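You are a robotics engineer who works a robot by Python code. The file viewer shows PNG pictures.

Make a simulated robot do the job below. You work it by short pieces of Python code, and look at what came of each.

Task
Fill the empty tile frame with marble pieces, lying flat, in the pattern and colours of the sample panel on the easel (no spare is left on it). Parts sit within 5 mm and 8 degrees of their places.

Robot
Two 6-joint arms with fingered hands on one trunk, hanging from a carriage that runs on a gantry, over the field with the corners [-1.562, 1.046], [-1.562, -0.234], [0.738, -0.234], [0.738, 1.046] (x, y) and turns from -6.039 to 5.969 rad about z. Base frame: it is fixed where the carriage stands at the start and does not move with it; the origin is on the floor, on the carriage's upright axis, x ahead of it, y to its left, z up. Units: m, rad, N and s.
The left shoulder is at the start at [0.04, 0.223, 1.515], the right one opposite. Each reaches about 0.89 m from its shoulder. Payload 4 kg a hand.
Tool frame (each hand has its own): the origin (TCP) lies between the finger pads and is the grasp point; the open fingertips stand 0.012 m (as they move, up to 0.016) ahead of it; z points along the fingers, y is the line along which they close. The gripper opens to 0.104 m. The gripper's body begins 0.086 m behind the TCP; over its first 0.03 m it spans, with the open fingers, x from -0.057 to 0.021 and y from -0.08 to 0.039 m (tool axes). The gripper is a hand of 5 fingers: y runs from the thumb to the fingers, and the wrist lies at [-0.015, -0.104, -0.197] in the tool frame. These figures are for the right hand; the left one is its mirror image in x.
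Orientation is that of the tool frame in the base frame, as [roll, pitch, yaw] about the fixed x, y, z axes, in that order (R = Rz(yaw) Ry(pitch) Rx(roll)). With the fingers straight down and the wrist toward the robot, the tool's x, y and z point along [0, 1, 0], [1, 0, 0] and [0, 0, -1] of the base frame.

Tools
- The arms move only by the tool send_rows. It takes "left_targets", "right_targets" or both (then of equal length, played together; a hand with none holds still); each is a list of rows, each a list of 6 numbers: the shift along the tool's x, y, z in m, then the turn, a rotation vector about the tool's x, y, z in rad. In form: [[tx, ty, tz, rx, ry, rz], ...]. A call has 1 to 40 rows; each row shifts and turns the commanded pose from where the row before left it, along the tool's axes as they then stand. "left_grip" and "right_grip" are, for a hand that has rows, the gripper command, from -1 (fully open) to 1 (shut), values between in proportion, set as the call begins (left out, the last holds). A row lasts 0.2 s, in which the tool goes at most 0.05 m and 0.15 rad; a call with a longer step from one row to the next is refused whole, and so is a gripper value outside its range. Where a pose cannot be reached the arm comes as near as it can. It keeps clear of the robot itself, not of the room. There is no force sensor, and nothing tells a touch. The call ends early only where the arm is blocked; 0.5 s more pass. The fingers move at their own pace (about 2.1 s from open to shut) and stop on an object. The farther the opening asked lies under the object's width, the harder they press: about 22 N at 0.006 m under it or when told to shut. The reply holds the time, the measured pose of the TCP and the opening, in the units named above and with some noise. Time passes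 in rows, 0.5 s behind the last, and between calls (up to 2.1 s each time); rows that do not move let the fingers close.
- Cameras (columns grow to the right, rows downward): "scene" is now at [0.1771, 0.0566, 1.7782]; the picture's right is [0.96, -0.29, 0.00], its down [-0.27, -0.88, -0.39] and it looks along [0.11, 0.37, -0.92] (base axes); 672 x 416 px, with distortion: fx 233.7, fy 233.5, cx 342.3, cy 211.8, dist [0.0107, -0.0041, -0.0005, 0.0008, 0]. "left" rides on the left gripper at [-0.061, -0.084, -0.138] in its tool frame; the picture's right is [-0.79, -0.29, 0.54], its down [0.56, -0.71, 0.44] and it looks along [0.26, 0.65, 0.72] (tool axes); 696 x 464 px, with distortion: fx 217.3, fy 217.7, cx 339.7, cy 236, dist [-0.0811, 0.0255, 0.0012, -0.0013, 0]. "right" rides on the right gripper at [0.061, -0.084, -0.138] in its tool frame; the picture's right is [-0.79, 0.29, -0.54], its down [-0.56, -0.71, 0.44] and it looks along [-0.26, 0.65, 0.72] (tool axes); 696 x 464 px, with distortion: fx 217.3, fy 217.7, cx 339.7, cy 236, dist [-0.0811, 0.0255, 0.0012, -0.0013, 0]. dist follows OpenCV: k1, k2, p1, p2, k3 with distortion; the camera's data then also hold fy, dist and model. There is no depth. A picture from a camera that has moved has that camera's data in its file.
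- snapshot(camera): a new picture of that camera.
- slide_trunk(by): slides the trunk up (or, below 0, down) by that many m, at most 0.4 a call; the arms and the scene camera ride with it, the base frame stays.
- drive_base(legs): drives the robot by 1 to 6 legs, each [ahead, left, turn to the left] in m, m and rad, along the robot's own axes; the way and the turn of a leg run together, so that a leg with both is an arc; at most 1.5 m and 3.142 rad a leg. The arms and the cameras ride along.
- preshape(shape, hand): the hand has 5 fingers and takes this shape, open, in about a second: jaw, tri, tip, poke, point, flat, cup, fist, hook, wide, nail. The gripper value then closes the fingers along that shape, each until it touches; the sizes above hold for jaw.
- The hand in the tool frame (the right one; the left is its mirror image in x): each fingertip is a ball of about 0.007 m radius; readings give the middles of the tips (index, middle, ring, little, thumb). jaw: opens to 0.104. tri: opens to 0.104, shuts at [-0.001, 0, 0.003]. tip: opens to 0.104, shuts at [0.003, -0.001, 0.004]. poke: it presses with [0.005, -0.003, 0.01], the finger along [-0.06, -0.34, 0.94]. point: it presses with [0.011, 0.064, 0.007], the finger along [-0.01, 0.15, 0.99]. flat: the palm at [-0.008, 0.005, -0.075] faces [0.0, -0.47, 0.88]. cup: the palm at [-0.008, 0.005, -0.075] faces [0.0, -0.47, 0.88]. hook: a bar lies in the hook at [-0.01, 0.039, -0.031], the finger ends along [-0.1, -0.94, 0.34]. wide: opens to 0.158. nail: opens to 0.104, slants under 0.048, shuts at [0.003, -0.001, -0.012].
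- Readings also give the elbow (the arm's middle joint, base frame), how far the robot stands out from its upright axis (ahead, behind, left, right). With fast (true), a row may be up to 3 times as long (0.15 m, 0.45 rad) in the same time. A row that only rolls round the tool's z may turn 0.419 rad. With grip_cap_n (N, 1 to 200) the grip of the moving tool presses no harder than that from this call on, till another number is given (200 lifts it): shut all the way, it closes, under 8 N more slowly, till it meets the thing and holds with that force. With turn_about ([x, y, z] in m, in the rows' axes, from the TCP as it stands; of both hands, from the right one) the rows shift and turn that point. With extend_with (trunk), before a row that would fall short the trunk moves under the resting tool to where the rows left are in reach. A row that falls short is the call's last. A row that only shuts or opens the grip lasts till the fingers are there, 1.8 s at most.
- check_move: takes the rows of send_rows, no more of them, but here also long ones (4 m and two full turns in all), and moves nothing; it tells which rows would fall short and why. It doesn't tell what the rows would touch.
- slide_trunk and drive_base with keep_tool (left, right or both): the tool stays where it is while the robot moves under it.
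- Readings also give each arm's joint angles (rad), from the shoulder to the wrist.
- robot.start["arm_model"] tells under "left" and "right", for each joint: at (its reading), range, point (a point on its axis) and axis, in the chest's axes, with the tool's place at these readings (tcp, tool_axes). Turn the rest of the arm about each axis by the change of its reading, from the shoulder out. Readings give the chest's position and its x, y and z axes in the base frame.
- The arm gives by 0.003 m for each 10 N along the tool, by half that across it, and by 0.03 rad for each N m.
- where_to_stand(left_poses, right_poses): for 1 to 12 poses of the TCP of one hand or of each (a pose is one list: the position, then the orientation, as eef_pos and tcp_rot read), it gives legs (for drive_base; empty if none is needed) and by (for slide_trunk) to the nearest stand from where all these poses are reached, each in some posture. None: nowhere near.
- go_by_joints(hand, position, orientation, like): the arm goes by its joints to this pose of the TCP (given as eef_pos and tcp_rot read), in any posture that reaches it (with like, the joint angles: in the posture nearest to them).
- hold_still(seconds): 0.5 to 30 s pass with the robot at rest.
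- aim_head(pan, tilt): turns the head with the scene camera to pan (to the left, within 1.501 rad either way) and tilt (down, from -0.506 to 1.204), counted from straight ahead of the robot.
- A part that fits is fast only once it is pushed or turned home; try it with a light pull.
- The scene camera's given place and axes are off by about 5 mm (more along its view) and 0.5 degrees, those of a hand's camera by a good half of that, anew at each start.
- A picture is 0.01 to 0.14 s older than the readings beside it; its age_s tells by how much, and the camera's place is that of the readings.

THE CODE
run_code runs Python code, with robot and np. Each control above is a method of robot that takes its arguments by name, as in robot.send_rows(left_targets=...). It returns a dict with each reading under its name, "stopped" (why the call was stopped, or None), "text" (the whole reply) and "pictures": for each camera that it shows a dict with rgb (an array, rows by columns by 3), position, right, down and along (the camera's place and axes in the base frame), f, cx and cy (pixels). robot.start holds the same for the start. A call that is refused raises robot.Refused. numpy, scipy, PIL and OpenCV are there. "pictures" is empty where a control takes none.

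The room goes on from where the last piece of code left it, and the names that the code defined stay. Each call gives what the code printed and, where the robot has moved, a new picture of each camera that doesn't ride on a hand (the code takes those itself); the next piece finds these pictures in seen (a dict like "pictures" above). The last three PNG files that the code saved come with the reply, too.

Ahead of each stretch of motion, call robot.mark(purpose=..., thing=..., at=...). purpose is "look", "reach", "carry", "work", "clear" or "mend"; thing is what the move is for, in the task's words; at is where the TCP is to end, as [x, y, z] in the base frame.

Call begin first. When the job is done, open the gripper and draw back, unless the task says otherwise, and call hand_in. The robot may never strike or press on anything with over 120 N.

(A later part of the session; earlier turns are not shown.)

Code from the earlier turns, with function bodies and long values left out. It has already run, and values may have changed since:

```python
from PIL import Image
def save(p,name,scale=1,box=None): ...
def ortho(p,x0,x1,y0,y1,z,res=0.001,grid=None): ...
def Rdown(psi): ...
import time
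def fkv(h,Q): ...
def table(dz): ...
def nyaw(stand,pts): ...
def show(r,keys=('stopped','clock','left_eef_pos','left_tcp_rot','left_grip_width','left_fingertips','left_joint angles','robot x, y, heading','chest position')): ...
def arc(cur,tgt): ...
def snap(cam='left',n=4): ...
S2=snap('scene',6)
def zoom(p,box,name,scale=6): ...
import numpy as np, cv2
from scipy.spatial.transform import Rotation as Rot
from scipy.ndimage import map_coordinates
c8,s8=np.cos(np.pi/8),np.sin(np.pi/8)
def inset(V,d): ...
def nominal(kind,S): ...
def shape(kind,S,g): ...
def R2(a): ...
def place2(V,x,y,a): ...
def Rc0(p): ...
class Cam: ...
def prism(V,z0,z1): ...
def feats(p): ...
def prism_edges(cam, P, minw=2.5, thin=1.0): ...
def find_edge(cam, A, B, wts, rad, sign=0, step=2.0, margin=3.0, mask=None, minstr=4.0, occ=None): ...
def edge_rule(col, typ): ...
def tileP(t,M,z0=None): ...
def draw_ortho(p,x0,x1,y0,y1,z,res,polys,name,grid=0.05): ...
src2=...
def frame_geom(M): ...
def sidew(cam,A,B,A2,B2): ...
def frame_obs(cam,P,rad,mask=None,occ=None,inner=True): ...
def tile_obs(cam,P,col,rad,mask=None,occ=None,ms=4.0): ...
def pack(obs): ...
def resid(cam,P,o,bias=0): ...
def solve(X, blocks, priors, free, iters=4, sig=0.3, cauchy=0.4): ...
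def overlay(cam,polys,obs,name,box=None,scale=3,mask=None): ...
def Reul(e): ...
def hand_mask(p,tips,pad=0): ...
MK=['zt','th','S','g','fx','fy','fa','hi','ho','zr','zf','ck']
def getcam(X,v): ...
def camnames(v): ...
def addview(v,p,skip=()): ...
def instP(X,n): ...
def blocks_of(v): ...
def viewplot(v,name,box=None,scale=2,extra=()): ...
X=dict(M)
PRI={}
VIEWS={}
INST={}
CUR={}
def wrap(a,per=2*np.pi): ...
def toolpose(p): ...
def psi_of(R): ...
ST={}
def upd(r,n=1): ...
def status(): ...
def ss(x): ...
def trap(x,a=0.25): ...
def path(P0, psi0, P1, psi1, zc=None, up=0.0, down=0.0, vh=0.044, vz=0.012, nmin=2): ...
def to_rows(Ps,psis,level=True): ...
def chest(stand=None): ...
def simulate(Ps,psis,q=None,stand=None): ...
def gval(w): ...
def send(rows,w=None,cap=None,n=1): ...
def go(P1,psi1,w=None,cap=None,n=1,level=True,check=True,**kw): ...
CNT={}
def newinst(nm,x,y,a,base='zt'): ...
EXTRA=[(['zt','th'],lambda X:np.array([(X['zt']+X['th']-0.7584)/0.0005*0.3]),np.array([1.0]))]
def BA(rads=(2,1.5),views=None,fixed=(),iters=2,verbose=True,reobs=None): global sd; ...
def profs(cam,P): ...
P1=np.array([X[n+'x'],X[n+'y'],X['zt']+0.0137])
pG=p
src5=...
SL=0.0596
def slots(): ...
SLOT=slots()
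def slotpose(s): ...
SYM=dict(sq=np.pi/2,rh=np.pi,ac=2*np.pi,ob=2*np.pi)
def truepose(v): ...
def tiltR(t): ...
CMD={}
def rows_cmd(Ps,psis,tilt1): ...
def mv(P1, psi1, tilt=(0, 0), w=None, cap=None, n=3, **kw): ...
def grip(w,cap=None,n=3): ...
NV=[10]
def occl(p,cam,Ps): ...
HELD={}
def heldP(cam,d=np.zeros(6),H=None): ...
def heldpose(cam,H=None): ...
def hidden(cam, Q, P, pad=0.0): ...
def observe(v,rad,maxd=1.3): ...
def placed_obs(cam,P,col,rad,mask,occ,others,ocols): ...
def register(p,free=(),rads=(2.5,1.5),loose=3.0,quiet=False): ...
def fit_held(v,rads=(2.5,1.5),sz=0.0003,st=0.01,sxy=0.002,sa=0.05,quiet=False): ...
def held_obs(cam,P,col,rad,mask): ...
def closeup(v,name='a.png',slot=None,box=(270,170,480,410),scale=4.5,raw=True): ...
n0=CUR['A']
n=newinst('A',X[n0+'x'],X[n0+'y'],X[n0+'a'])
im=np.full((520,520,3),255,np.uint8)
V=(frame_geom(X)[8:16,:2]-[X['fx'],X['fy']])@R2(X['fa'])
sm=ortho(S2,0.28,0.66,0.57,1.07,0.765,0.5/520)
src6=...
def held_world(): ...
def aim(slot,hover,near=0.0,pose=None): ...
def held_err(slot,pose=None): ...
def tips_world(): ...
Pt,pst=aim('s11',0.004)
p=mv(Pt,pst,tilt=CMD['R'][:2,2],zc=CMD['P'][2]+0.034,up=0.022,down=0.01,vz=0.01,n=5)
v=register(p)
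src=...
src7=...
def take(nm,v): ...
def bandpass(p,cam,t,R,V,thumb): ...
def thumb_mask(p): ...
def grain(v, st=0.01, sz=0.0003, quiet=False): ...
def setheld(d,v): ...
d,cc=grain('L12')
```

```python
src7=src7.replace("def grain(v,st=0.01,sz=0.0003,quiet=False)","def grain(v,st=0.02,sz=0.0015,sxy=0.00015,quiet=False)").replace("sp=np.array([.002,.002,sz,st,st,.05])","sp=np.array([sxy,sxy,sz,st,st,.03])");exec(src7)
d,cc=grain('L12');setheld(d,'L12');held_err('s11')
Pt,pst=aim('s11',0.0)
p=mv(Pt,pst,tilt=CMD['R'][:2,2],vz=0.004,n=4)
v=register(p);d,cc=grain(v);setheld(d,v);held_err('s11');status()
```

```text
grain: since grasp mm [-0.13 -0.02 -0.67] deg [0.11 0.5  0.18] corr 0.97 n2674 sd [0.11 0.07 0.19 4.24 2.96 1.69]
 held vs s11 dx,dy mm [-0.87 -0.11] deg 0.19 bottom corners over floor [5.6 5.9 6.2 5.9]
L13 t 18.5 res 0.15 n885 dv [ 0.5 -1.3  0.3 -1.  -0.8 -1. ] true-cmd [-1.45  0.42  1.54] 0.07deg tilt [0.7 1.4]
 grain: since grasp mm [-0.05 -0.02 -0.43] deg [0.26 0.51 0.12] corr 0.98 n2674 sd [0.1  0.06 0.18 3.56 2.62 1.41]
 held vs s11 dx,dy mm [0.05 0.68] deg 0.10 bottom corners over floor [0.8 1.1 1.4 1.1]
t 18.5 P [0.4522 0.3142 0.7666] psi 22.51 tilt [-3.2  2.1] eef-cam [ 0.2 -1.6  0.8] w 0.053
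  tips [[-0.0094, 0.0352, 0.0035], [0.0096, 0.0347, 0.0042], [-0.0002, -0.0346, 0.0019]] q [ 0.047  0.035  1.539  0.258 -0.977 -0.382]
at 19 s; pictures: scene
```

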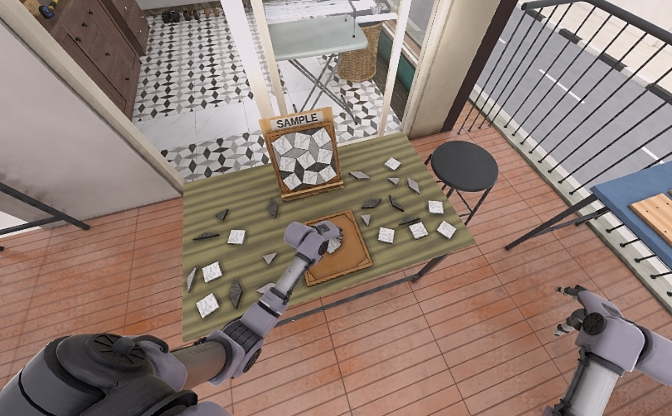

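```python
print(ST['text'][:200],p['rows'])
e=held_err('s11')
p=mv(CMD['P']+[-e[0],-e[1],0],CMD['psi'],tilt=CMD['R'][:2,2],nmin=1,n=4)
v=register(p);d,cc=grain(v);setheld(d,v);held_err('s11');status();print(p['rows'])
```

```text
clock: 18.5
left_eef_pos: [0.4524, 0.3126, 0.7674]
left_tcp_rot: [-3.14, -0.001, 1.961]
left_grip_width: 0.053
left_shape: tri
left_fingertips: [[-0.0094, 0.0352, 0.0035], [0.0096, 0.0347, 0.0042], [0 2
 held vs s11 dx,dy mm [0.05 0.68] deg 0.10 bottom corners over floor [0.8 1.1 1.4 1.1]
L14 t 19.1 res 0.14 n875 dv [ 0.6 -1.1 -0.1 -0.8 -0.9 -0.9] true-cmd [-1.29  1.11  1.38] 0.07deg tilt [0.4 2.1]
 grain: since grasp mm [-0.05 -0.01 -0.39] deg [0.11 0.51 0.14] corr 0.98 n2674 sd [0.1  0.06 0.18 3.52 2.64 1.44]
 held vs s11 dx,dy mm [0.17 0.68] deg 0.12 bottom corners over floor [0.7 0.9 1.2 1. ]
t 19.1 P [0.4521 0.314  0.7668] psi 22.51 tilt [-3.7  2.7] eef-cam [ 0.3 -1.7  0.7] w 0.053
  tips [[-0.0094, 0.0352, 0.0035], [0.0096, 0.0347, 0.0042], [-0.0002, -0.0346, 0.0019]] q [ 0.045  0.035  1.541  0.257 -0.977 -0.382]
1
at 19 s; pictures: scene
```

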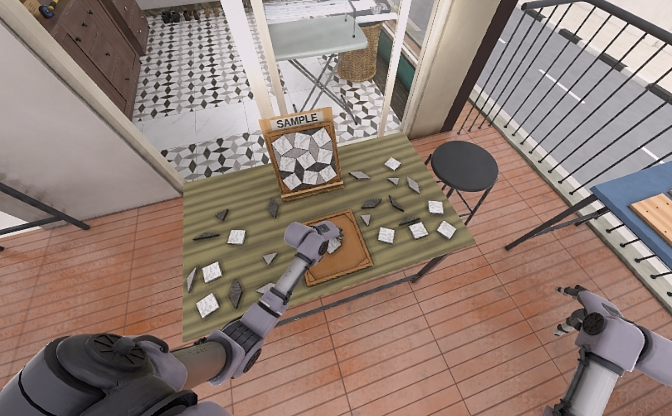

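```python
src8=r'''
def let_go(w,n=4):
    t,R,a=held_world();nm=HELD['name'];tb=t-R[:,2]*X['th']*0.75
    p=grip(w,n=n);HELD.clear()
    ni=newinst(nm,tb[0],tb[1],a,'zf');v=register(p,free=[ni],rads=(3,2,1.5))
    print(' moved on release mm',np.round([(X[ni+'x']-tb[0])*1000,(X[ni+'y']-tb[1])*1000],2),'deg %.2f'%np.degrees(X[ni+'a']-a))
    return v
FILLED={}
def report():
    for s,nm in FILLED.items():
        n=CUR[nm];sp=slotpose(s)
        print(s,nm,'dx,dy mm',np.round([(X[n+'x']-sp[0])*1000,(X[n+'y']-sp[1])*1000],2),'deg %.2f'%np.degrees(wrap(X[n+'a']-sp[2],SYM[INST[n][0]])))
'''
open('vis8.py','w').write(src8);exec(src8)
robot.mark(purpose='clear',thing='white square marble piece',at=(ST['P']+[0,0,0.03]).tolist())
v=let_go(0.068);FILLED['s11']='A';report();status();closeup(v,slot='s11',scale=3)
```

```text
L15 t 20.5 res 0.16 n943 dv [ 0.8 -0.3  0.9  0.   2.   0.1] true-cmd [-1.59 -0.24 -0.77] 0.08deg tilt [0.9 1.5]
 moved on release mm [0.38 0.21] deg -0.08
s11 A dx,dy mm [0.54 0.89] deg 0.04
t 20.5 P [0.4522 0.3116 0.7638] psi 22.46 tilt [-0.2  1.2] eef-cam [-0.4  1.1  1.9] w 0.069
  tips [[-0.0091, 0.0403, 0.0035], [0.0105, 0.0413, 0.0046], [-0.0001, -0.0421, 0.0028]] q [ 0.044  0.033  1.536  0.258 -0.972 -0.382]
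at 21 s; pictures: scene, a.png
```

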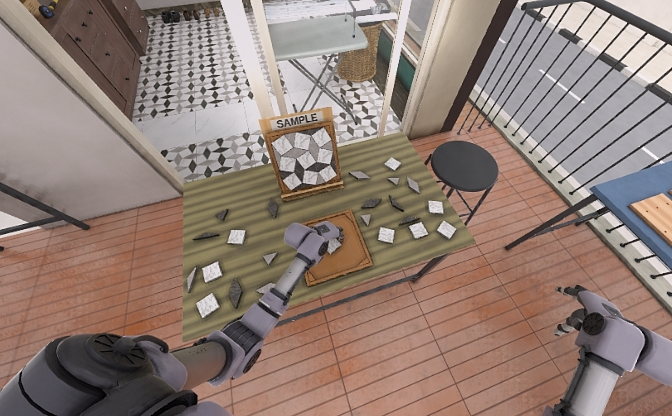

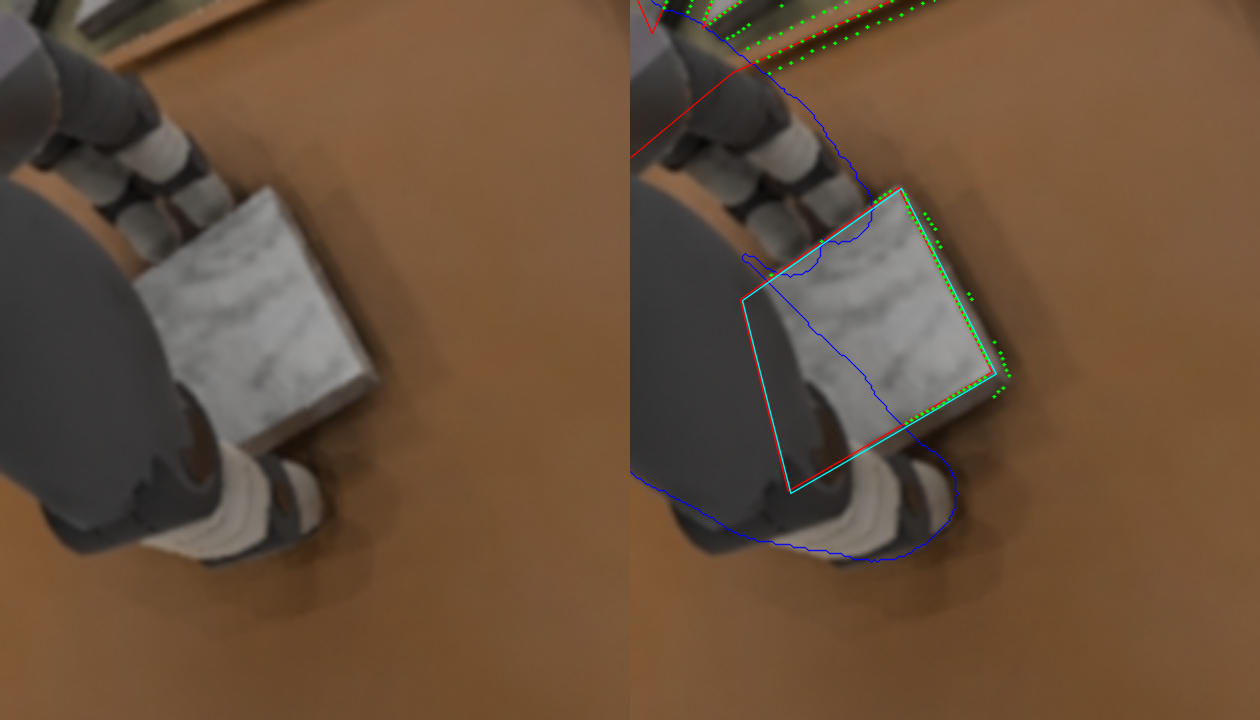

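```python
src2=src2.replace("I=prism(place2(np.array(oc),M['fx'],M['fy'],M['fa']),M['zf'],M['zr'])","I=prism(place2(np.array(oc),M['fx'],M['fy'],M['fa']),M['zw'],M['zr'])")
i0=src2.index('def frame_geom');i1=src2.index('def sidew');exec(src2[i0:i1])
X['zw']=X['zf'];X['zf']=X['zt']+0.0079;MK.append('zw')
def blocks_of(v):
    B=[];cn=camnames(v)
    for n,o in VIEWS[v]['obs'].items():
        if n=='frame': B.append((cn+['zt','fx','fy','fa','hi','ho','zr','zw','ck'],(lambda X,o=o:resid(getcam(X,v),frame_geom(X),o)),o['w']))
        else: B.append((cn+[INST[n][2],'th','S','g',n+'x',n+'y',n+'a',v[0]+'bias'],(lambda X,o=o,n=n:resid(getcam(X,v),instP(X,n),o,X[v[0]+'bias'])),o['w']))
    return B
EXTRA.append((['zt','zf'],lambda X:np.array([(X['zf']-X['zt']-0.0079)/0.0002*0.3]),np.array([1.0])))
for v_ in VIEWS:
    if v_[0]=='L':
        for k in range(6): PRI[v_+'d%d'%k]=(0,0.0007 if k<3 else 0.0012)
BA((1.5,));report()
src9=r'''
def polydist(V,q):
    E=np.roll(V,-1,0)-V;t=np.clip(((q-V)*E).sum(1)/(E*E).sum(1),0,1);d=np.linalg.norm(V+t[:,None]*E-q,axis=1).min()
    return -d if ((q-V)[:,1]*E[:,0]-(q-V)[:,0]*E[:,1]>0).all() else d
def ball_room(c,skip=(),extra=()):
    # least gap between a fingertip ball and rim / pieces, and how much higher the ball must be to clear them
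    FP=frame_geom(X);obs=[]
    do=polydist(FP[:4,:2],c[:2]);di=polydist(FP[8:16,:2],c[:2]);obs.append((do if do>0 else max(0,-di),X['zr'],'rim'))
    for nm,n in CUR.items():
        if n is None or nm in skip or np.hypot(X[n+'x']-c[0],X[n+'y']-c[1])>0.09: continue
        P=instP(X,n);obs.append((max(0,polydist(P[:len(P)//2,:2],c[:2])),P[0,2],nm))
    for s in extra: obs.append((max(0,polydist(place2(shape(SLOT[s][0],X['S'],X['g']),*slotpose(s)),c[:2])),X['zf']+X['th'],s))
    gaps=[np.hypot(d,max(0,c[2]-z))-0.007 for d,z,_ in obs];k=int(np.argmin(gaps))
    lift=max([0]+[z+np.sqrt(0.007**2-d*d)-c[2] for d,z,_ in obs if d<0.007])
    return gaps[k],obs[k][2],lift
def tipmodel(shape_,w):
    h=w/2+0.0075
    if shape_=='tri': return np.array([[-0.0093,h-0.0003,0.0036],[0.0098,h,0.0042],[0,-h-0.0003,0.0024]])
    return np.array([[-0.003,h,0.004],[0,-h,0.003]])
def room(P,psi,tips,skip=(),extra=()):
    rs=[ball_room(P+Rdown(psi)@t,skip,extra) for t in tips];k=int(np.argmin([r[0] for r in rs]))
    return round(rs[k][0]*1000,1),rs[k][1],round(max(r[2] for r in rs)*1000,1)
def line(P0,p0,P1,p1):
    n=int(max(2,np.linalg.norm(P1-P0)/0.05,abs(p1-p0)/0.2))+1;h=np.arange(1,n+1)/n
    return P0+h[:,None]*(P1-P0),p0+h*(p1-p0)
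def options(nm,slot,grasps,shape_='tri',stand=None,q=None,start=None,verbose=True,extra=(),top=8):
    # grasps: (name, direction of tool y in the piece's frame, TCP offset in the piece's frame, width, TCP height)
    n=CUR[nm];kind=INST[n][0];sp=slotpose(slot);out=[];c,Rch=chest(stand);hd=np.arctan2(Rch[1,0],Rch[0,0])
    P0,ps0=(CMD['P'],CMD['psi']) if start is None else start;P0=np.r_[P0[:2],0.79]
    for G in grasps:
        gname,ga,go_,w,hz=G
        Pp=np.r_[np.array([X[n+'x'],X[n+'y']])+R2(X[n+'a'])@go_,X[INST[n][2]]+hz];pp=hd+wrap(X[n+'a']+ga-hd-0.2)+0.2
        s1=simulate(*line(P0,ps0,Pp+[0,0,0.03],pp),q=q,stand=stand)
        if s1 is None: continue
        s2=simulate([Pp],[pp],q=s1['q'],stand=stand)
        if s2 is None: continue
        r1=room(Pp,pp,tipmodel(shape_,w+0.014),[nm])
        for k in range(int(round(2*np.pi/SYM[kind]))):
            a=sp[2]+k*SYM[kind];Pl=np.r_[sp[:2]+R2(a)@go_,X['zf']+hz];pl_=hd+wrap(a+ga-hd-0.2)+0.2
            s3=simulate(*line(Pp+[0,0,0.035],pp,Pl+[0,0,0.035],pl_),q=s1['q'],stand=stand)
            if s3 is None: continue
            s4=simulate([Pl],[pl_],q=s3['q'],stand=stand)
            if s4 is None: continue
            ss_=(s1,s2,s3,s4)
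            out.append(dict(nm=nm,slot=slot,G=G,Pp=Pp,pp=pp,Pl=Pl,pl=pl_,q=s4['q'],travel=s1['travel']+s3['travel'],margin=min(s['margin'] for s in ss_),sv=min(s['sv'] for s in ss_),step=max(s['step'] for s in (s1,s3)),r1=r1,r2=room(Pl,pl_,tipmodel(shape_,w+0.005),[nm],extra)))
    out.sort(key=lambda o:o['travel'])
    if verbose:
        for i,o in enumerate(out[:top]): print(i,nm,slot,o['G'][0],'pick %.0f place %.0f travel %.1f margin %.2f sv %.3f step %.2f'%(np.degrees(o['pp']),np.degrees(o['pl']),o['travel'],o['margin'],o['sv'],o['step']),[str(a) for a in o['r1']],[str(a) for a in o['r2']])
        if not out: print(nm,slot,'none')
    return out
def sqG(off=0.0,hz=0.0140):
    # off: TCP offset along the tool's x
    return [('sq%d'%k,k*np.pi/2,R2(k*np.pi/2)@[0,off],0.0579,hz) for k in range(4)]
'''
open('vis9.py','w').write(src9);exec(src9)
t0=time.time()
for nm in 'BCD':
    for s_ in ('s02','s00','s01'): options(nm,s_,sqG(),top=4)
print(time.time()-t0)
```

```text
res 11350 0.1387345706327234
zt 746.28(0.49) th 12.20(0.04) S 59.52(0.13) g 1.65(0.08) fx 452.61(1.07) fy 312.14(1.03) fa 4.70(1.62) hi 118.12(0.15) ho 127.88(0.16) zr 760.16(0.49) zf 754.22(0.52) ck 61.27(0.15) zw 753.13(0.50) Lm0 -0.59(0.93) Lm1 1.79(0.97) Lm2 3.08(0.84) Lm3 4.90(0.94) Lm4 -0.76(0.78) Lm5 -0.07(1.22) Lbias 225.97(9.36)
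L4 [-0.2   0.82  0.01  0.32 -0.65  0.5 ]
L5 [-0.06 -0.61  0.24  0.18  0.09  0.46]
L6 [-0.02  0.3   0.65  1.02  0.64 -1.02]
L11 [-0.11 -0.05 -0.06  0.46  1.21 -1.1 ]
L12 [ 0.    0.22  0.79  0.75  1.59 -0.37]
L13 [ 0.37 -0.89  0.21 -1.   -1.06 -0.8 ]
L14 [ 0.55 -0.69 -0.19 -0.82 -1.19 -0.73]
L15 [ 0.56  0.18  0.85 -0.15  1.71  0.23]
s11 A dx,dy mm [0.11 0.52] deg 0.11
0 B s02 sq1 pick 70 place 23 travel 7.1 margin 0.53 sv 0.071 step 0.25 ['201.4', 'rim', '0'] ['-0.1', 'rim', '0.1']
1 B s02 sq2 pick 160 place 113 travel 7.8 margin 0.38 sv 0.107 step 0.24 ['22.8', 'od1', '0'] ['-3.1', 'rim', '3.1']
2 B s02 sq1 pick 70 place 113 travel 7.8 margin 0.38 sv 0.071 step 0.23 ['201.4', 'rim', '0'] ['-3.1', 'rim', '3.1']
3 B s02 sq0 pick -20 place -67 travel 8.7 margin 0.21 sv 0.025 step 0.24 ['23.2', 'od1', '0'] ['-1.3', 'rim', '1.3']
0 B s00 sq1 pick 70 place 23 travel 7.2 margin 0.41 sv 0.071 step 0.19 ['201.4', 'rim', '0'] ['-1.3', 'rim', '1.3']
1 B s00 sq1 pick 70 place 113 travel 8.2 margin 0.04 sv 0.071 step 0.19 ['201.4', 'rim', '0'] ['-0.1', 'rim', '0.1']
2 B s00 sq2 pick 160 place 113 travel 8.6 margin 0.04 sv 0.107 step 0.24 ['22.8', 'od1', '0'] ['-0.1', 'rim', '0.1']
3 B s00 sq0 pick -20 place -67 travel 9.0 margin 0.12 sv 0.039 step 0.24 ['23.2', 'od1', '0'] ['-2.4', 'rim', '2.5']
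0 B s01 sq1 pick 70 place 68 travel 6.8 margin 0.35 sv 0.071 step 0.19 ['201.4', 'rim', '0'] ['16.2', 'A', '0']
1 B s01 sq2 pick 160 place 158 travel 7.5 margin 0.20 sv 0.107 step 0.24 ['22.8', 'od1', '0'] ['-3.1', 'rim', '3.1']
2 B s01 sq0 pick -20 place -22 travel 8.6 margin 0.59 sv 0.039 step 0.24 ['23.2', 'od1', '0'] ['-0.1', 'rim', '0.1']
3 B s01 sq1 pick 70 place -22 travel 8.8 margin 0.53 sv 0.070 step 0.29 ['201.4', 'rim', '0'] ['-0.1', 'rim', '0.1']
0 C s02 sq3 pick -81 place -67 travel 9.8 margin 0.14 sv 0.025 step 0.25 ['27.3', 'D', '0'] ['-1.3', 'rim', '1.3']
1 C s02 sq1 pick 99 place 113 travel 10.2 margin 0.15 sv 0.068 step 0.28 ['24.5', 'og1', '0'] ['-3.1', 'rim', '3.1']
2 C s02 sq1 pick 99 place 23 travel 11.0 margin 0.15 sv 0.068 step 0.34 ['24.5', 'og1', '0'] ['-0.1', 'rim', '0.1']
3 C s02 sq3 pick -81 place 23 travel 11.4 margin 0.39 sv 0.063 step 0.25 ['27.3', 'D', '0'] ['-0.1', 'rim', '0.1']
0 C s00 sq3 pick -81 place -67 travel 9.6 margin 0.12 sv 0.063 step 0.25 ['27.3', 'D', '0'] ['-2.4', 'rim', '2.5']
1 C s00 sq1 pick 99 place 113 travel 10.3 margin 0.04 sv 0.068 step 0.28 ['24.5', 'og1', '0'] ['-0.1', 'rim', '0.1']
2 C s00 sq1 pick 99 place 23 travel 10.8 margin 0.15 sv 0.068 step 0.35 ['24.5', 'og1', '0'] ['-1.3', 'rim', '1.3']
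3 C s00 sq2 pick 189 place 113 travel 12.2 margin 0.04 sv 0.081 step 0.26 ['10.7', 'og1', '0'] ['-0.1', 'rim', '0.1']
0 C s01 sq1 pick 99 place 68 travel 9.6 margin 0.15 sv 0.068 step 0.28 ['24.5', 'og1', '0'] ['16.2', 'A', '0']
1 C s01 sq3 pick -81 place -22 travel 9.7 margin 0.39 sv 0.063 step 0.25 ['27.3', 'D', '0'] ['-0.1', 'rim', '0.1']
2 C s01 sq1 pick 99 place 158 travel 11.1 margin 0.15 sv 0.068 step 0.28 ['24.5', 'og1', '0'] ['-3.1', 'rim', '3.1']
3 C s01 sq2 pick 189 place 158 travel 11.3 margin 0.03 sv 0.081 step 0.25 ['10.7', 'og1', '0'] ['-3.1', 'rim', '3.1']
0 D s02 sq1 pick 110 place 113 travel 10.0 margin 0.02 sv 0.092 step 0.29 ['31.7', 'C', '0'] ['-3.1', 'rim', '3.1']
1 D s02 sq1 pick 110 place 23 travel 11.4 margin 0.02 sv 0.086 step 0.31 ['31.7', 'C', '0'] ['-0.1', 'rim', '0.1']
2 D s02 sq3 pick -70 place 23 travel 12.6 margin 0.15 sv 0.043 step 0.26 ['35.6', 'C', '0'] ['-0.1', 'rim', '0.1']
3 D s02 sq3 pick -70 place -67 travel 12.9 margin 0.15 sv 0.025 step 0.27 ['35.6', 'C', '0'] ['-1.3', 'rim', '1.3']
0 D s00 sq1 pick 110 place 113 travel 10.0 margin 0.02 sv 0.092 step 0.29 ['31.7', 'C', '0'] ['-0.1', 'rim', '0.1']
1 D s00 sq1 pick 110 place 23 travel 11.1 margin 0.02 sv 0.086 step 0.37 ['31.7', 'C', '0'] ['-1.3', 'rim', '1.3']
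2 D s00 sq3 pick -70 place -67 travel 12.2 margin 0.12 sv 0.043 step 0.25 ['35.6', 'C', '0'] ['-2.4', 'rim', '2.5']
3 D s00 sq3 pick -70 place 23 travel 13.6 margin 0.15 sv 0.040 step 0.32 ['35.6', 'C', '0'] ['-1.3', 'rim', '1.3']
0 D s01 sq1 pick 110 place 68 travel 9.5 margin 0.02 sv 0.092 step 0.29 ['31.7', 'C', '0'] ['16.2', 'A', '0']
1 D s01 sq1 pick 110 place 158 travel 10.8 margin 0.02 sv 0.092 step 0.29 ['31.7', 'C', '0'] ['-3.1', 'rim', '3.1']
2 D s01 sq3 pick -70 place -22 travel 11.7 margin 0.15 sv 0.043 step 0.25 ['35.6', 'C', '0'] ['-0.1', 'rim', '0.1']
3 D s01 sq1 pick 110 place -22 travel 13.4 margin 0.02 sv 0.064 step 0.37 ['31.7', 'C', '0'] ['-0.1', 'rim', '0.1']
4.048943281173706
at 21 s; pictures: none, as the robot has not moved
```

```python
src10=r'''
NAME={'sq':'square','rh':'rhombus','ac':'short triangle','ob':'long triangle'};COL={'w':'white','g':'grey','d':'dark'}
def thing(nm): k,c,_=INST[nm];return '%s %s marble piece'%(COL[c],NAME[k])
def refresh(): ST['TP'],ST['TR']=truepose(ST['v'])
def draw_back(nm,h=0.022):
    robot.mark(purpose='clear',thing=thing(nm),at=(ST['TP']+[0,0,h]).tolist())
    n0=CUR[nm];p=mv(CMD['P']+[0,0,h],CMD['psi'],tilt=CMD['R'][:2,2],vz=0.011,n=4)
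    n=newinst(nm,X[n0+'x'],X[n0+'y'],X[n0+'a'],'zf');v=register(p,free=[n])
    print(' since release mm',np.round([(X[n+a]-X[n0+a])*1000 for a in 'xy'],2),'deg %.2f'%np.degrees(X[n+'a']-X[n0+'a']));return v
BIAS=np.array([-0.001,0.0,-0.0008])
def pickpose(o):
    n=CUR[o['nm']];gname,ga,go_,w,hz=o['G']
    return np.r_[np.array([X[n+'x'],X[n+'y']])+R2(X[n+'a'])@go_,X[INST[n][2]]+hz],o['pp']+wrap(X[n+'a']+ga-o['pp'])
def tiltvec(psi,t): return t*np.array([np.cos(psi),np.sin(psi)])
def to_pick(o,extra=0.014,zc=0.797,hover=0.022):
    P,ps=pickpose(o);robot.mark(purpose='reach',thing=thing(o['nm']),at=P.tolist())
    p=mv(P+[0,0,hover]-BIAS,ps,w=o['G'][3]+extra,zc=zc,down=0.006 if zc-P[2]-hover>0.008 else 0,vz=0.012,n=4)
    n0=CUR[o['nm']];n=newinst(o['nm'],X[n0+'x'],X[n0+'y'],X[n0+'a'],INST[n0][2]);v=register(p,free=[n],rads=(3,2,1.5))
    ob=VIEWS[v]['obs'].get(n);k=0 if ob is None else len(ob['t'])
    dd=np.array([(X[n+a]-X[n0+a])*1000 for a in 'xy'])
    print(' piece vs map mm',np.round(dd,2),'deg %.2f'%np.degrees(X[n+'a']-X[n0+'a']),'points',k,'res %.2f'%(np.median(np.abs(resid(getcam(X,v),instP(X,n),ob,X['Lbias']))) if k else 9))
    if k>=15 and np.abs(dd).max()<1.2:
        CUR[o['nm']]=n0;VIEWS[v]['inst'][o['nm']]=n0;observe(v,1.5);sd,res=solve(X,[b for v_ in VIEWS for b in blocks_of(v_) if n0+'x' in b[0]],PRI,[n0+a for a in 'xya'],2)
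        return v,True
    return v,False
def down_to(o):
    P,ps=pickpose(o)
    p=mv(CMD['P']+P-ST['TP'],CMD['psi']+wrap(ps-psi_of(ST['TR'])),tilt=CMD['R'][:2,2],vz=0.009,n=3)
    v=register(p);e=ST['TR'].T@(ST['TP']-P);print(' at grasp: error in tool axes mm',np.round(e*1000,2),'tips over base',np.round((tips_world()[[0,1,4],2]-X[INST[CUR[o['nm']]][2]])*1000,1));return v,e
def close_on(o,cap=8):
    nm=o['nm'];p=grip(0.0,cap,n=5);n0=CUR[nm];n=newinst(nm,X[n0+'x'],X[n0+'y'],X[n0+'a'],INST[n0][2]);v=register(p,free=[n],rads=(4,2.5,1.5))
    print(' moved by grip mm',np.round([(X[n+a]-X[n0+a])*1000 for a in 'xy'],2),'deg %.2f'%np.degrees(X[n+'a']-X[n0+'a']),'w',ST['rd']['left_grip_width'],'tips',np.array(ST['rd']['left_fingertips'])[[0,1,4]].tolist(),'over base',np.round((tips_world()[[0,1,4],2]-X[INST[n][2]])*1000,1))
    take(nm,v);return v
def carry(o,hover,lift=0.038,pose=None):
    near=o['pl']-o['pp'];Pt,pst=aim(o['slot'],hover,near,pose)
    robot.mark(purpose='carry',thing=thing(o['nm']),at=(Pt+ST['TP']-CMD['P']-[0,0,hover]).tolist())
    zc=CMD['P'][2]+lift
    p=mv(Pt,pst,tilt=CMD['R'][:2,2],zc=zc,up=0.026,down=max(0.0,min(0.017-hover,zc-Pt[2]-0.002)),vz=0.01,n=5)
    v=register(p);d,cc=grain(v);setheld(d,v);return v,held_err(o['slot'],pose),cc
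def adjust(o,hover,pose=None,vz=0.004):
    Pt,pst=aim(o['slot'],hover,0,pose)
    p=mv(Pt,pst,tilt=CMD['R'][:2,2],vz=vz,n=4)
    v=register(p);d,cc=grain(v);setheld(d,v);e=held_err(o['slot'],pose)
    return v,e,cc
'''
open('vis10.py','w').write(src10);exec(src10)
refresh();draw_back('A');report()
o=[q for q in options('B','s02',sqG(-0.003,0.0148),top=2) if abs(np.degrees(q['pl'])-22.5)<5][0]
v,ok=to_pick(o);print(ok);closeup(v,scale=3);viewplot(v,'b.png');
```

```text
L16 t 21.6 res 0.15 n920 dv [-0.1  1.1  0.1  0.3  0.1  1.5] true-cmd [-2.46  0.5  -1.05] 0.12deg tilt [0.6 2. ]
 since release mm [-0.07 -0.19] deg 0.06
s11 A dx,dy mm [0.04 0.33] deg 0.18
0 B s02 sq1 pick 70 place 23 travel 7.0 margin 0.53 sv 0.072 step 0.25 ['198.5', 'rim', '0'] ['1.2', 'rim', '0']
1 B s02 sq1 pick 70 place 113 travel 7.6 margin 0.38 sv 0.072 step 0.23 ['198.5', 'rim', '0'] ['-2.3', 'rim', '2.3']
L17 t 24.7 res 0.20 n401 dv [-0.5 -1.2 -0.2  3.3 -1.9  2. ] true-cmd [-0.77 -1.34 -1.64] -0.10deg tilt [4.4 0.3]
 piece vs map mm [-0.11  0.26] deg -0.04 points 98 res 0.21
True
at 25 s; pictures: scene, a.png, b.png
```

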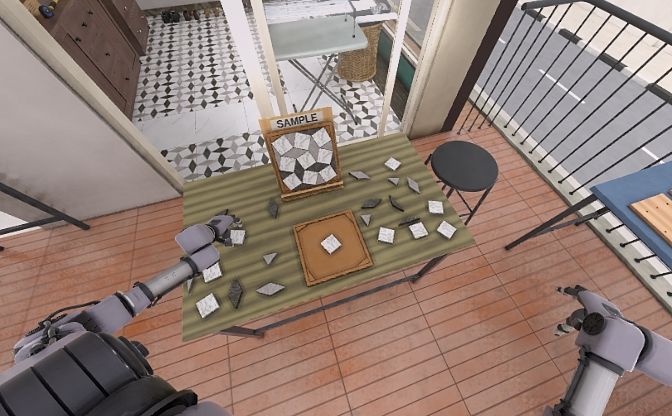

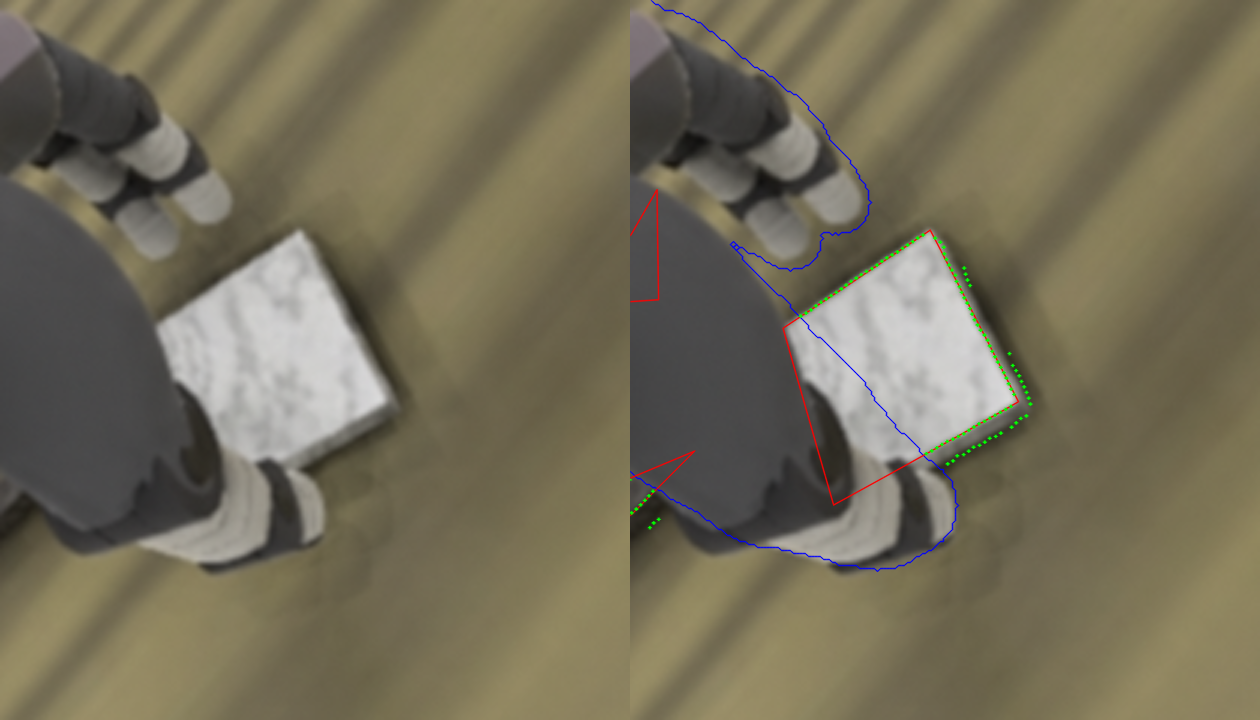

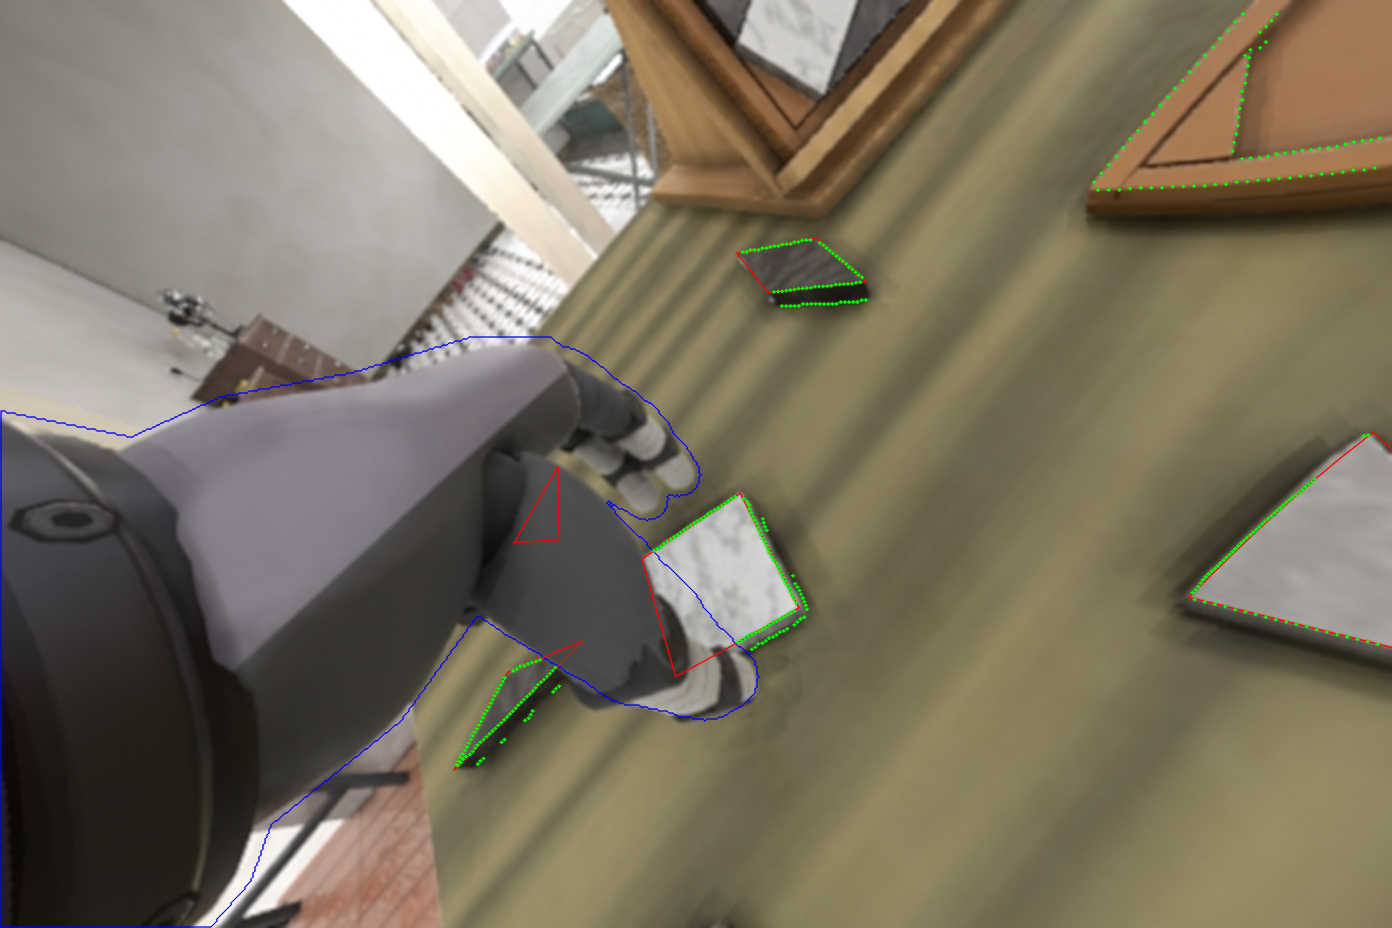

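```python
BA((1.5,));refresh()
v,e=down_to(o)
assert np.abs(e).max()<0.0025
v=close_on(o);closeup(v,'a.png',scale=3)
v,e,cc=carry(o,0.008);closeup(v,'b.png',slot=o['slot'],scale=3)
```

```text
res 12667 0.13949861463696567
zt 746.25(0.49) th 12.21(0.03) S 59.59(0.12) g 1.70(0.07) fx 452.04(0.79) fy 312.61(0.76) fa 4.04(1.50) hi 118.11(0.14) ho 127.87(0.15) zr 760.23(0.49) zf 754.24(0.51) ck 61.22(0.13) zw 753.18(0.49) Lm0 -1.19(0.70) Lm1 2.41(0.73) Lm2 3.00(0.62) Lm3 5.24(0.87) Lm4 -0.69(0.73) Lm5 0.32(1.12) Lbias 227.19(8.84)
L6 [ 0.1   0.21  0.62  1.01  0.81 -1.04]
L11 [-0.   -0.14 -0.09  0.39  1.36 -1.17]
L12 [-0.04  0.11  0.73  0.6   1.67 -0.62]
L13 [ 0.4  -1.02  0.13 -1.08 -0.95 -1.  ]
L14 [ 0.54 -0.81 -0.25 -0.93 -1.1  -0.96]
L15 [ 0.51  0.07  0.81 -0.27  1.8  -0.04]
L16 [-0.18  1.06 -0.01  0.15  0.18  1.02]
L17 [-0.17 -0.4  -0.    2.73 -1.22  1.78]
L18 t 25.9 res 0.19 n383 dv [-1.6 -1.  -0.6  1.2 -1.2  1.3] true-cmd [-0.9   0.95 -0.16] -0.22deg tilt [2.7 0.4]
 at grasp: error in tool axes mm [ 0.92  1.36 -1.35] tips over base [12.  12.1 12.9]
L19 t 27.6 res 0.18 n355 dv [-0.4  0.  -0.6  2.7 -0.9 -0.4] true-cmd [-0.69  1.14  0.58] -0.25deg tilt [ 3.3 -0.2]
 moved by grip mm [-0.65 -1.29] deg -0.32 w 0.0506 tips [[-0.0084, 0.0308, 0.0042], [0.01, 0.031, 0.0033], [-0.0008, -0.034, 0.0028]] over base [12.7 13.6 14.1]
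L20 t 30.5 res 0.16 n1164 dv [ 1.2 -1.1  1.2  0.7  0.7 -0.4] true-cmd [ 0.19  0.12 -1.2 ] 0.01deg tilt [-1.2  1.3]
 grain: since grasp mm [0.04 0.02 0.4 ] deg [ 0.41  0.76 -3.31] corr -0.07 n1894 sd [ 0.14  0.15  0.47 16.89 19.09 15.8 ]
 held vs s02 dx,dy mm [ 0.89 -0.88] deg -3.05 bottom corners over floor [6.  6.3 7.3 7. ]
at 31 s; pictures: scene, a.png, b.png
```

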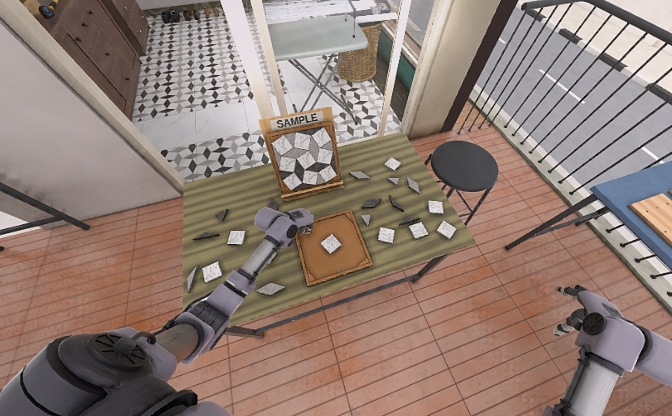

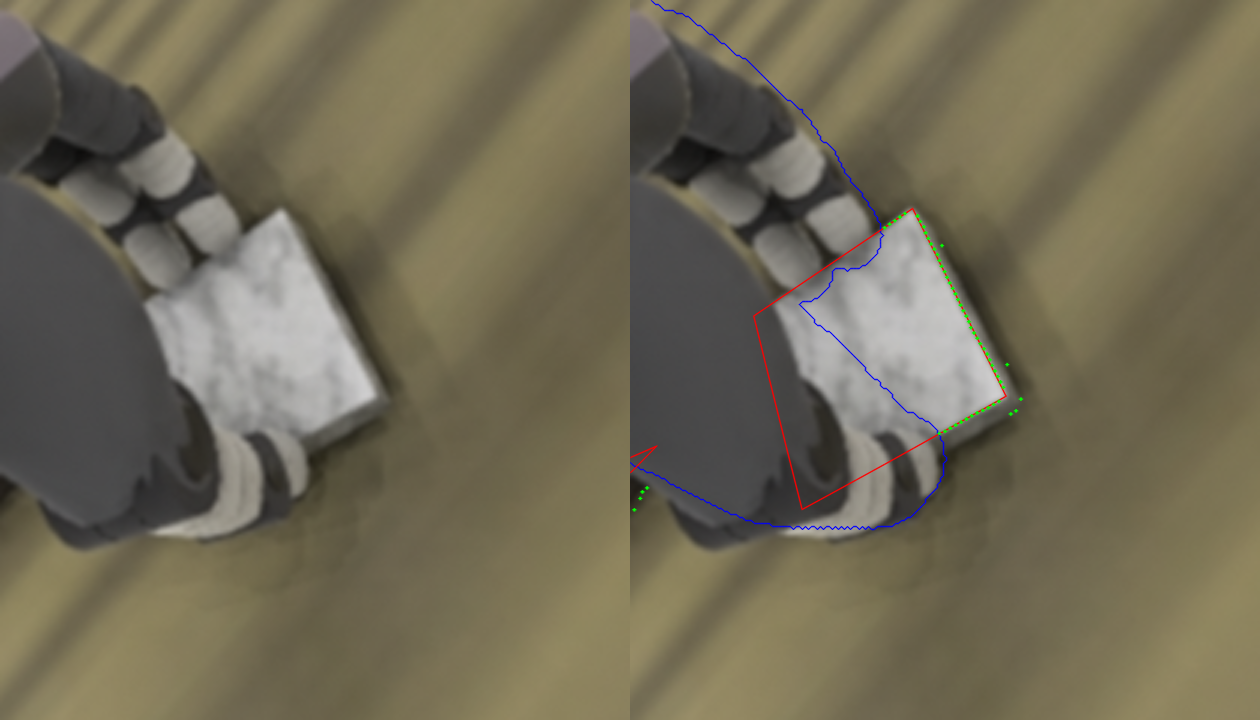

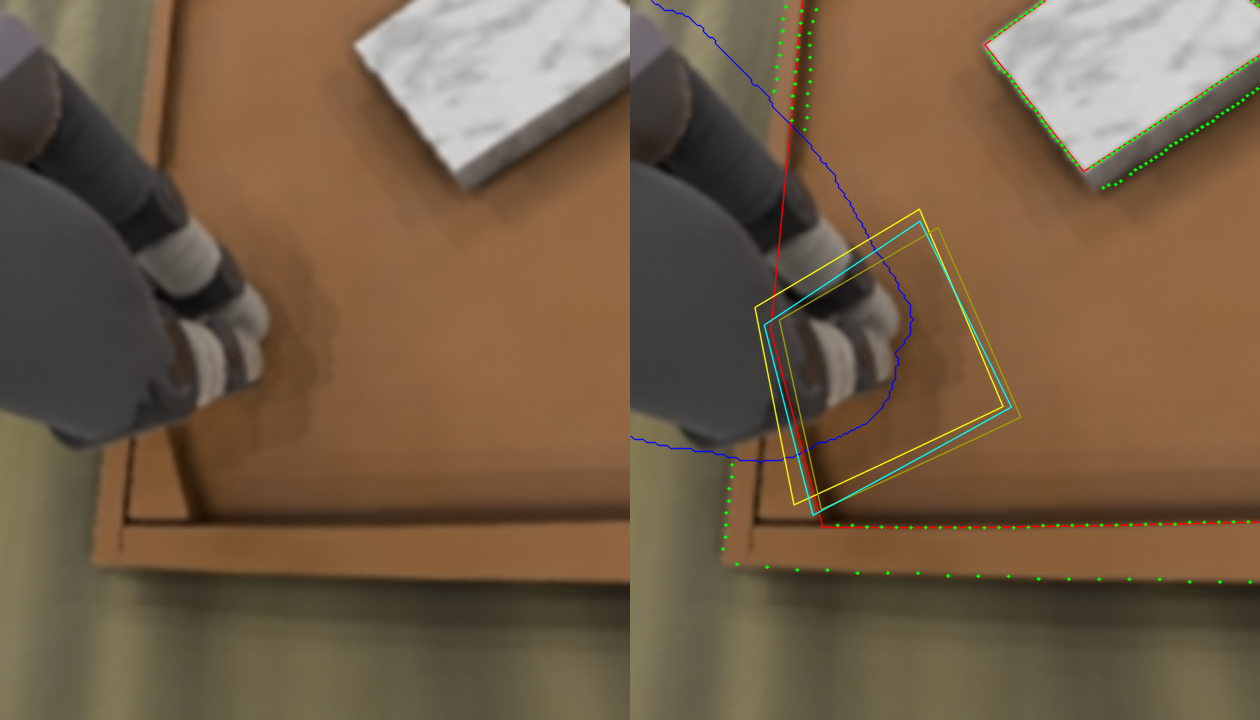

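```python
HELD.clear();VIEWS['L20'].pop('held',None)
n0='B_%d'%CNT['B'];newinst('B',X[n0+'x'],X[n0+'y'],X[n0+'a'])
sa=snap('scene',3);cs=Cam(sa,np.array([X['Sm%d'%k] for k in range(6)]))
draw_ortho(cs.d(),-0.1,0.6,0.15,0.65,0.7585,0.0007,[instP(X,n)[:len(instP(X,n))//2] for n in CUR.values() if n],'b.png')
TL=0.018
src10=src10.replace("p=mv(P+[0,0,hover]-BIAS,ps,w=","p=mv(P+[0,0,hover]-BIAS,ps,tilt=tiltvec(ps,o.get('tl',TL)),w=").replace("def to_pick(o,extra=0.014,zc=0.797,hover=0.022):","def to_pick(o,extra=0.014,zc=0.797,hover=0.022,up=0,purpose='reach'):").replace("robot.mark(purpose='reach',thing=thing(o['nm'])","robot.mark(purpose=purpose,thing=thing(o['nm'])").replace("zc=zc,down=0.006 if","zc=zc,up=up,down=0.006 if")
src10=src10.replace("p=mv(Pt,pst,tilt=CMD['R'][:2,2],zc=zc","p=mv(Pt,pst,tilt=R2(pst-CMD['psi'])@CMD['R'][:2,2],zc=zc").replace("p=mv(Pt,pst,tilt=CMD['R'][:2,2],vz=vz","p=mv(Pt,pst,tilt=R2(pst-CMD['psi'])@CMD['R'][:2,2],vz=vz")
exec(src10)
BIAS=np.array([-0.0006,0.0003,-0.0008])
o=[q for q in options('B','s02',sqG(-0.005,0.0128),top=2) if abs(np.degrees(q['pl'])-22.5)<5][0]
v,ok=to_pick(o,up=0.008,purpose='mend');print(ok);closeup(v,scale=3)
```

```text
0 B s02 sq1 pick 70 place 23 travel 6.7 margin 0.62 sv 0.072 step 0.25 ['196.8', 'rim', '0'] ['0.4', 'rim', '0']
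1 B s02 sq1 pick 70 place 113 travel 7.4 margin 0.38 sv 0.072 step 0.25 ['196.8', 'rim', '0'] ['-4.4', 'rim', '4.4']
L21 t 35.4 res 0.18 n402 dv [-0.2  0.2  0.4  2.4 -0.4  1.7] true-cmd [-0.99 -0.17 -0.16] -0.20deg tilt [ 0.1 -0.3]
 piece vs map mm [-0.81 -1.44] deg 1.29 points 95 res 0.19
False
at 35 s; pictures: scene, b.png, a.png
```

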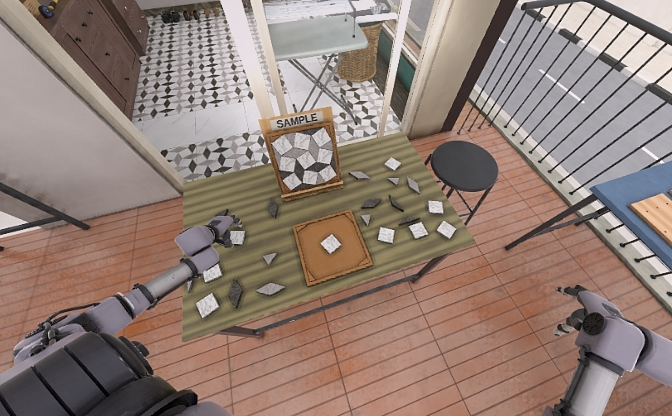

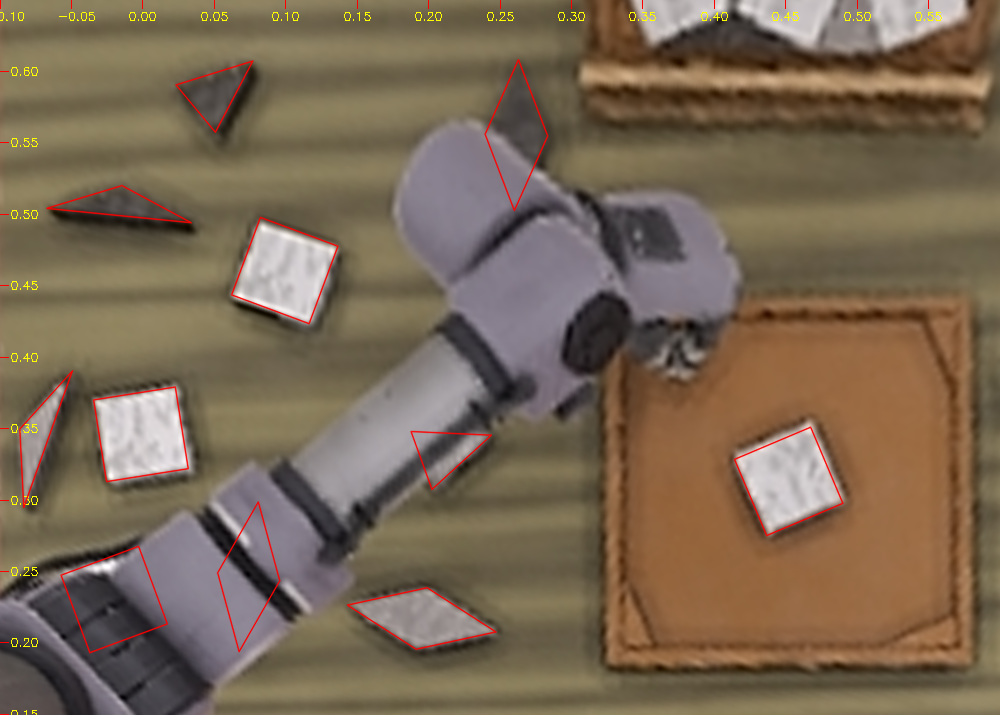

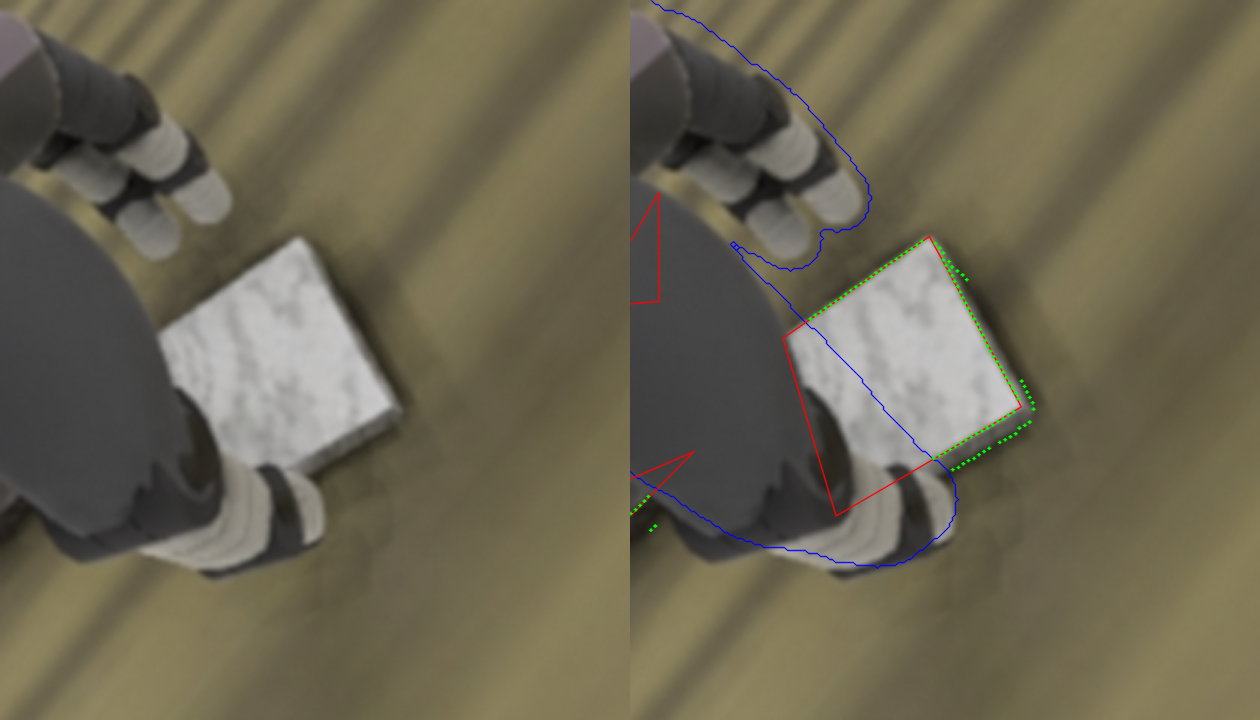

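```python
robot.mark(purpose='reach',thing=thing('B'),at=pickpose(o)[0].tolist())
v,e=down_to(o)
h=(tips_world()[[0,1,4],2]-X['zt'])*1000
assert np.abs(e[:2]).max()<0.0025 and h.max()<10.8
v=close_on(o);closeup(v,'a.png',scale=3)
assert ST['rd']['left_grip_width']>0.0525
v,e,cc=carry(o,0.008);closeup(v,'b.png',slot=o['slot'],scale=3)
```

```text
L22 t 36.6 res 0.21 n357 dv [-0.3  0.6 -0.6  3.3 -0.8  0.8] true-cmd [ 0.22  0.7  -0.12] -0.12deg tilt [2.5 6.1]
 at grasp: error in tool axes mm [-0.86  1.21 -0.01] tips over base [10.3  9.6  9.4]
L23 t 38.1 res 0.16 n316 dv [-0.6  0.6 -0.5  3.  -0.9  0.2] true-cmd [-0.4   0.5  -0.14] -0.14deg tilt [1.8 5.5]
 moved by grip mm [-0.16 -0.02] deg -0.14 w 0.0536 tips [[-0.0086, 0.0334, 0.0039], [0.0095, 0.0353, 0.0042], [-0.0003, -0.0341, 0.0026]] over base [9.7 9.5 9.4]
L24 t 41.0 res 0.16 n1126 dv [-0.5  0.1  0.2 -0.3  0.4  0.7] true-cmd [-0.48  0.11 -0.71] -0.04deg tilt [3.5 2.5]
 grain: since grasp mm [-0.19 -0.04 -0.64] deg [-0.09  0.18  0.21] corr 0.97 n2210 sd [0.07 0.11 0.19 3.57 4.57 1.75]
 held vs s02 dx,dy mm [-0.23 -0.21] deg 0.31 bottom corners over floor [6.8 6.6 6.8 7. ]
at 41 s; pictures: scene, a.png, b.png
```

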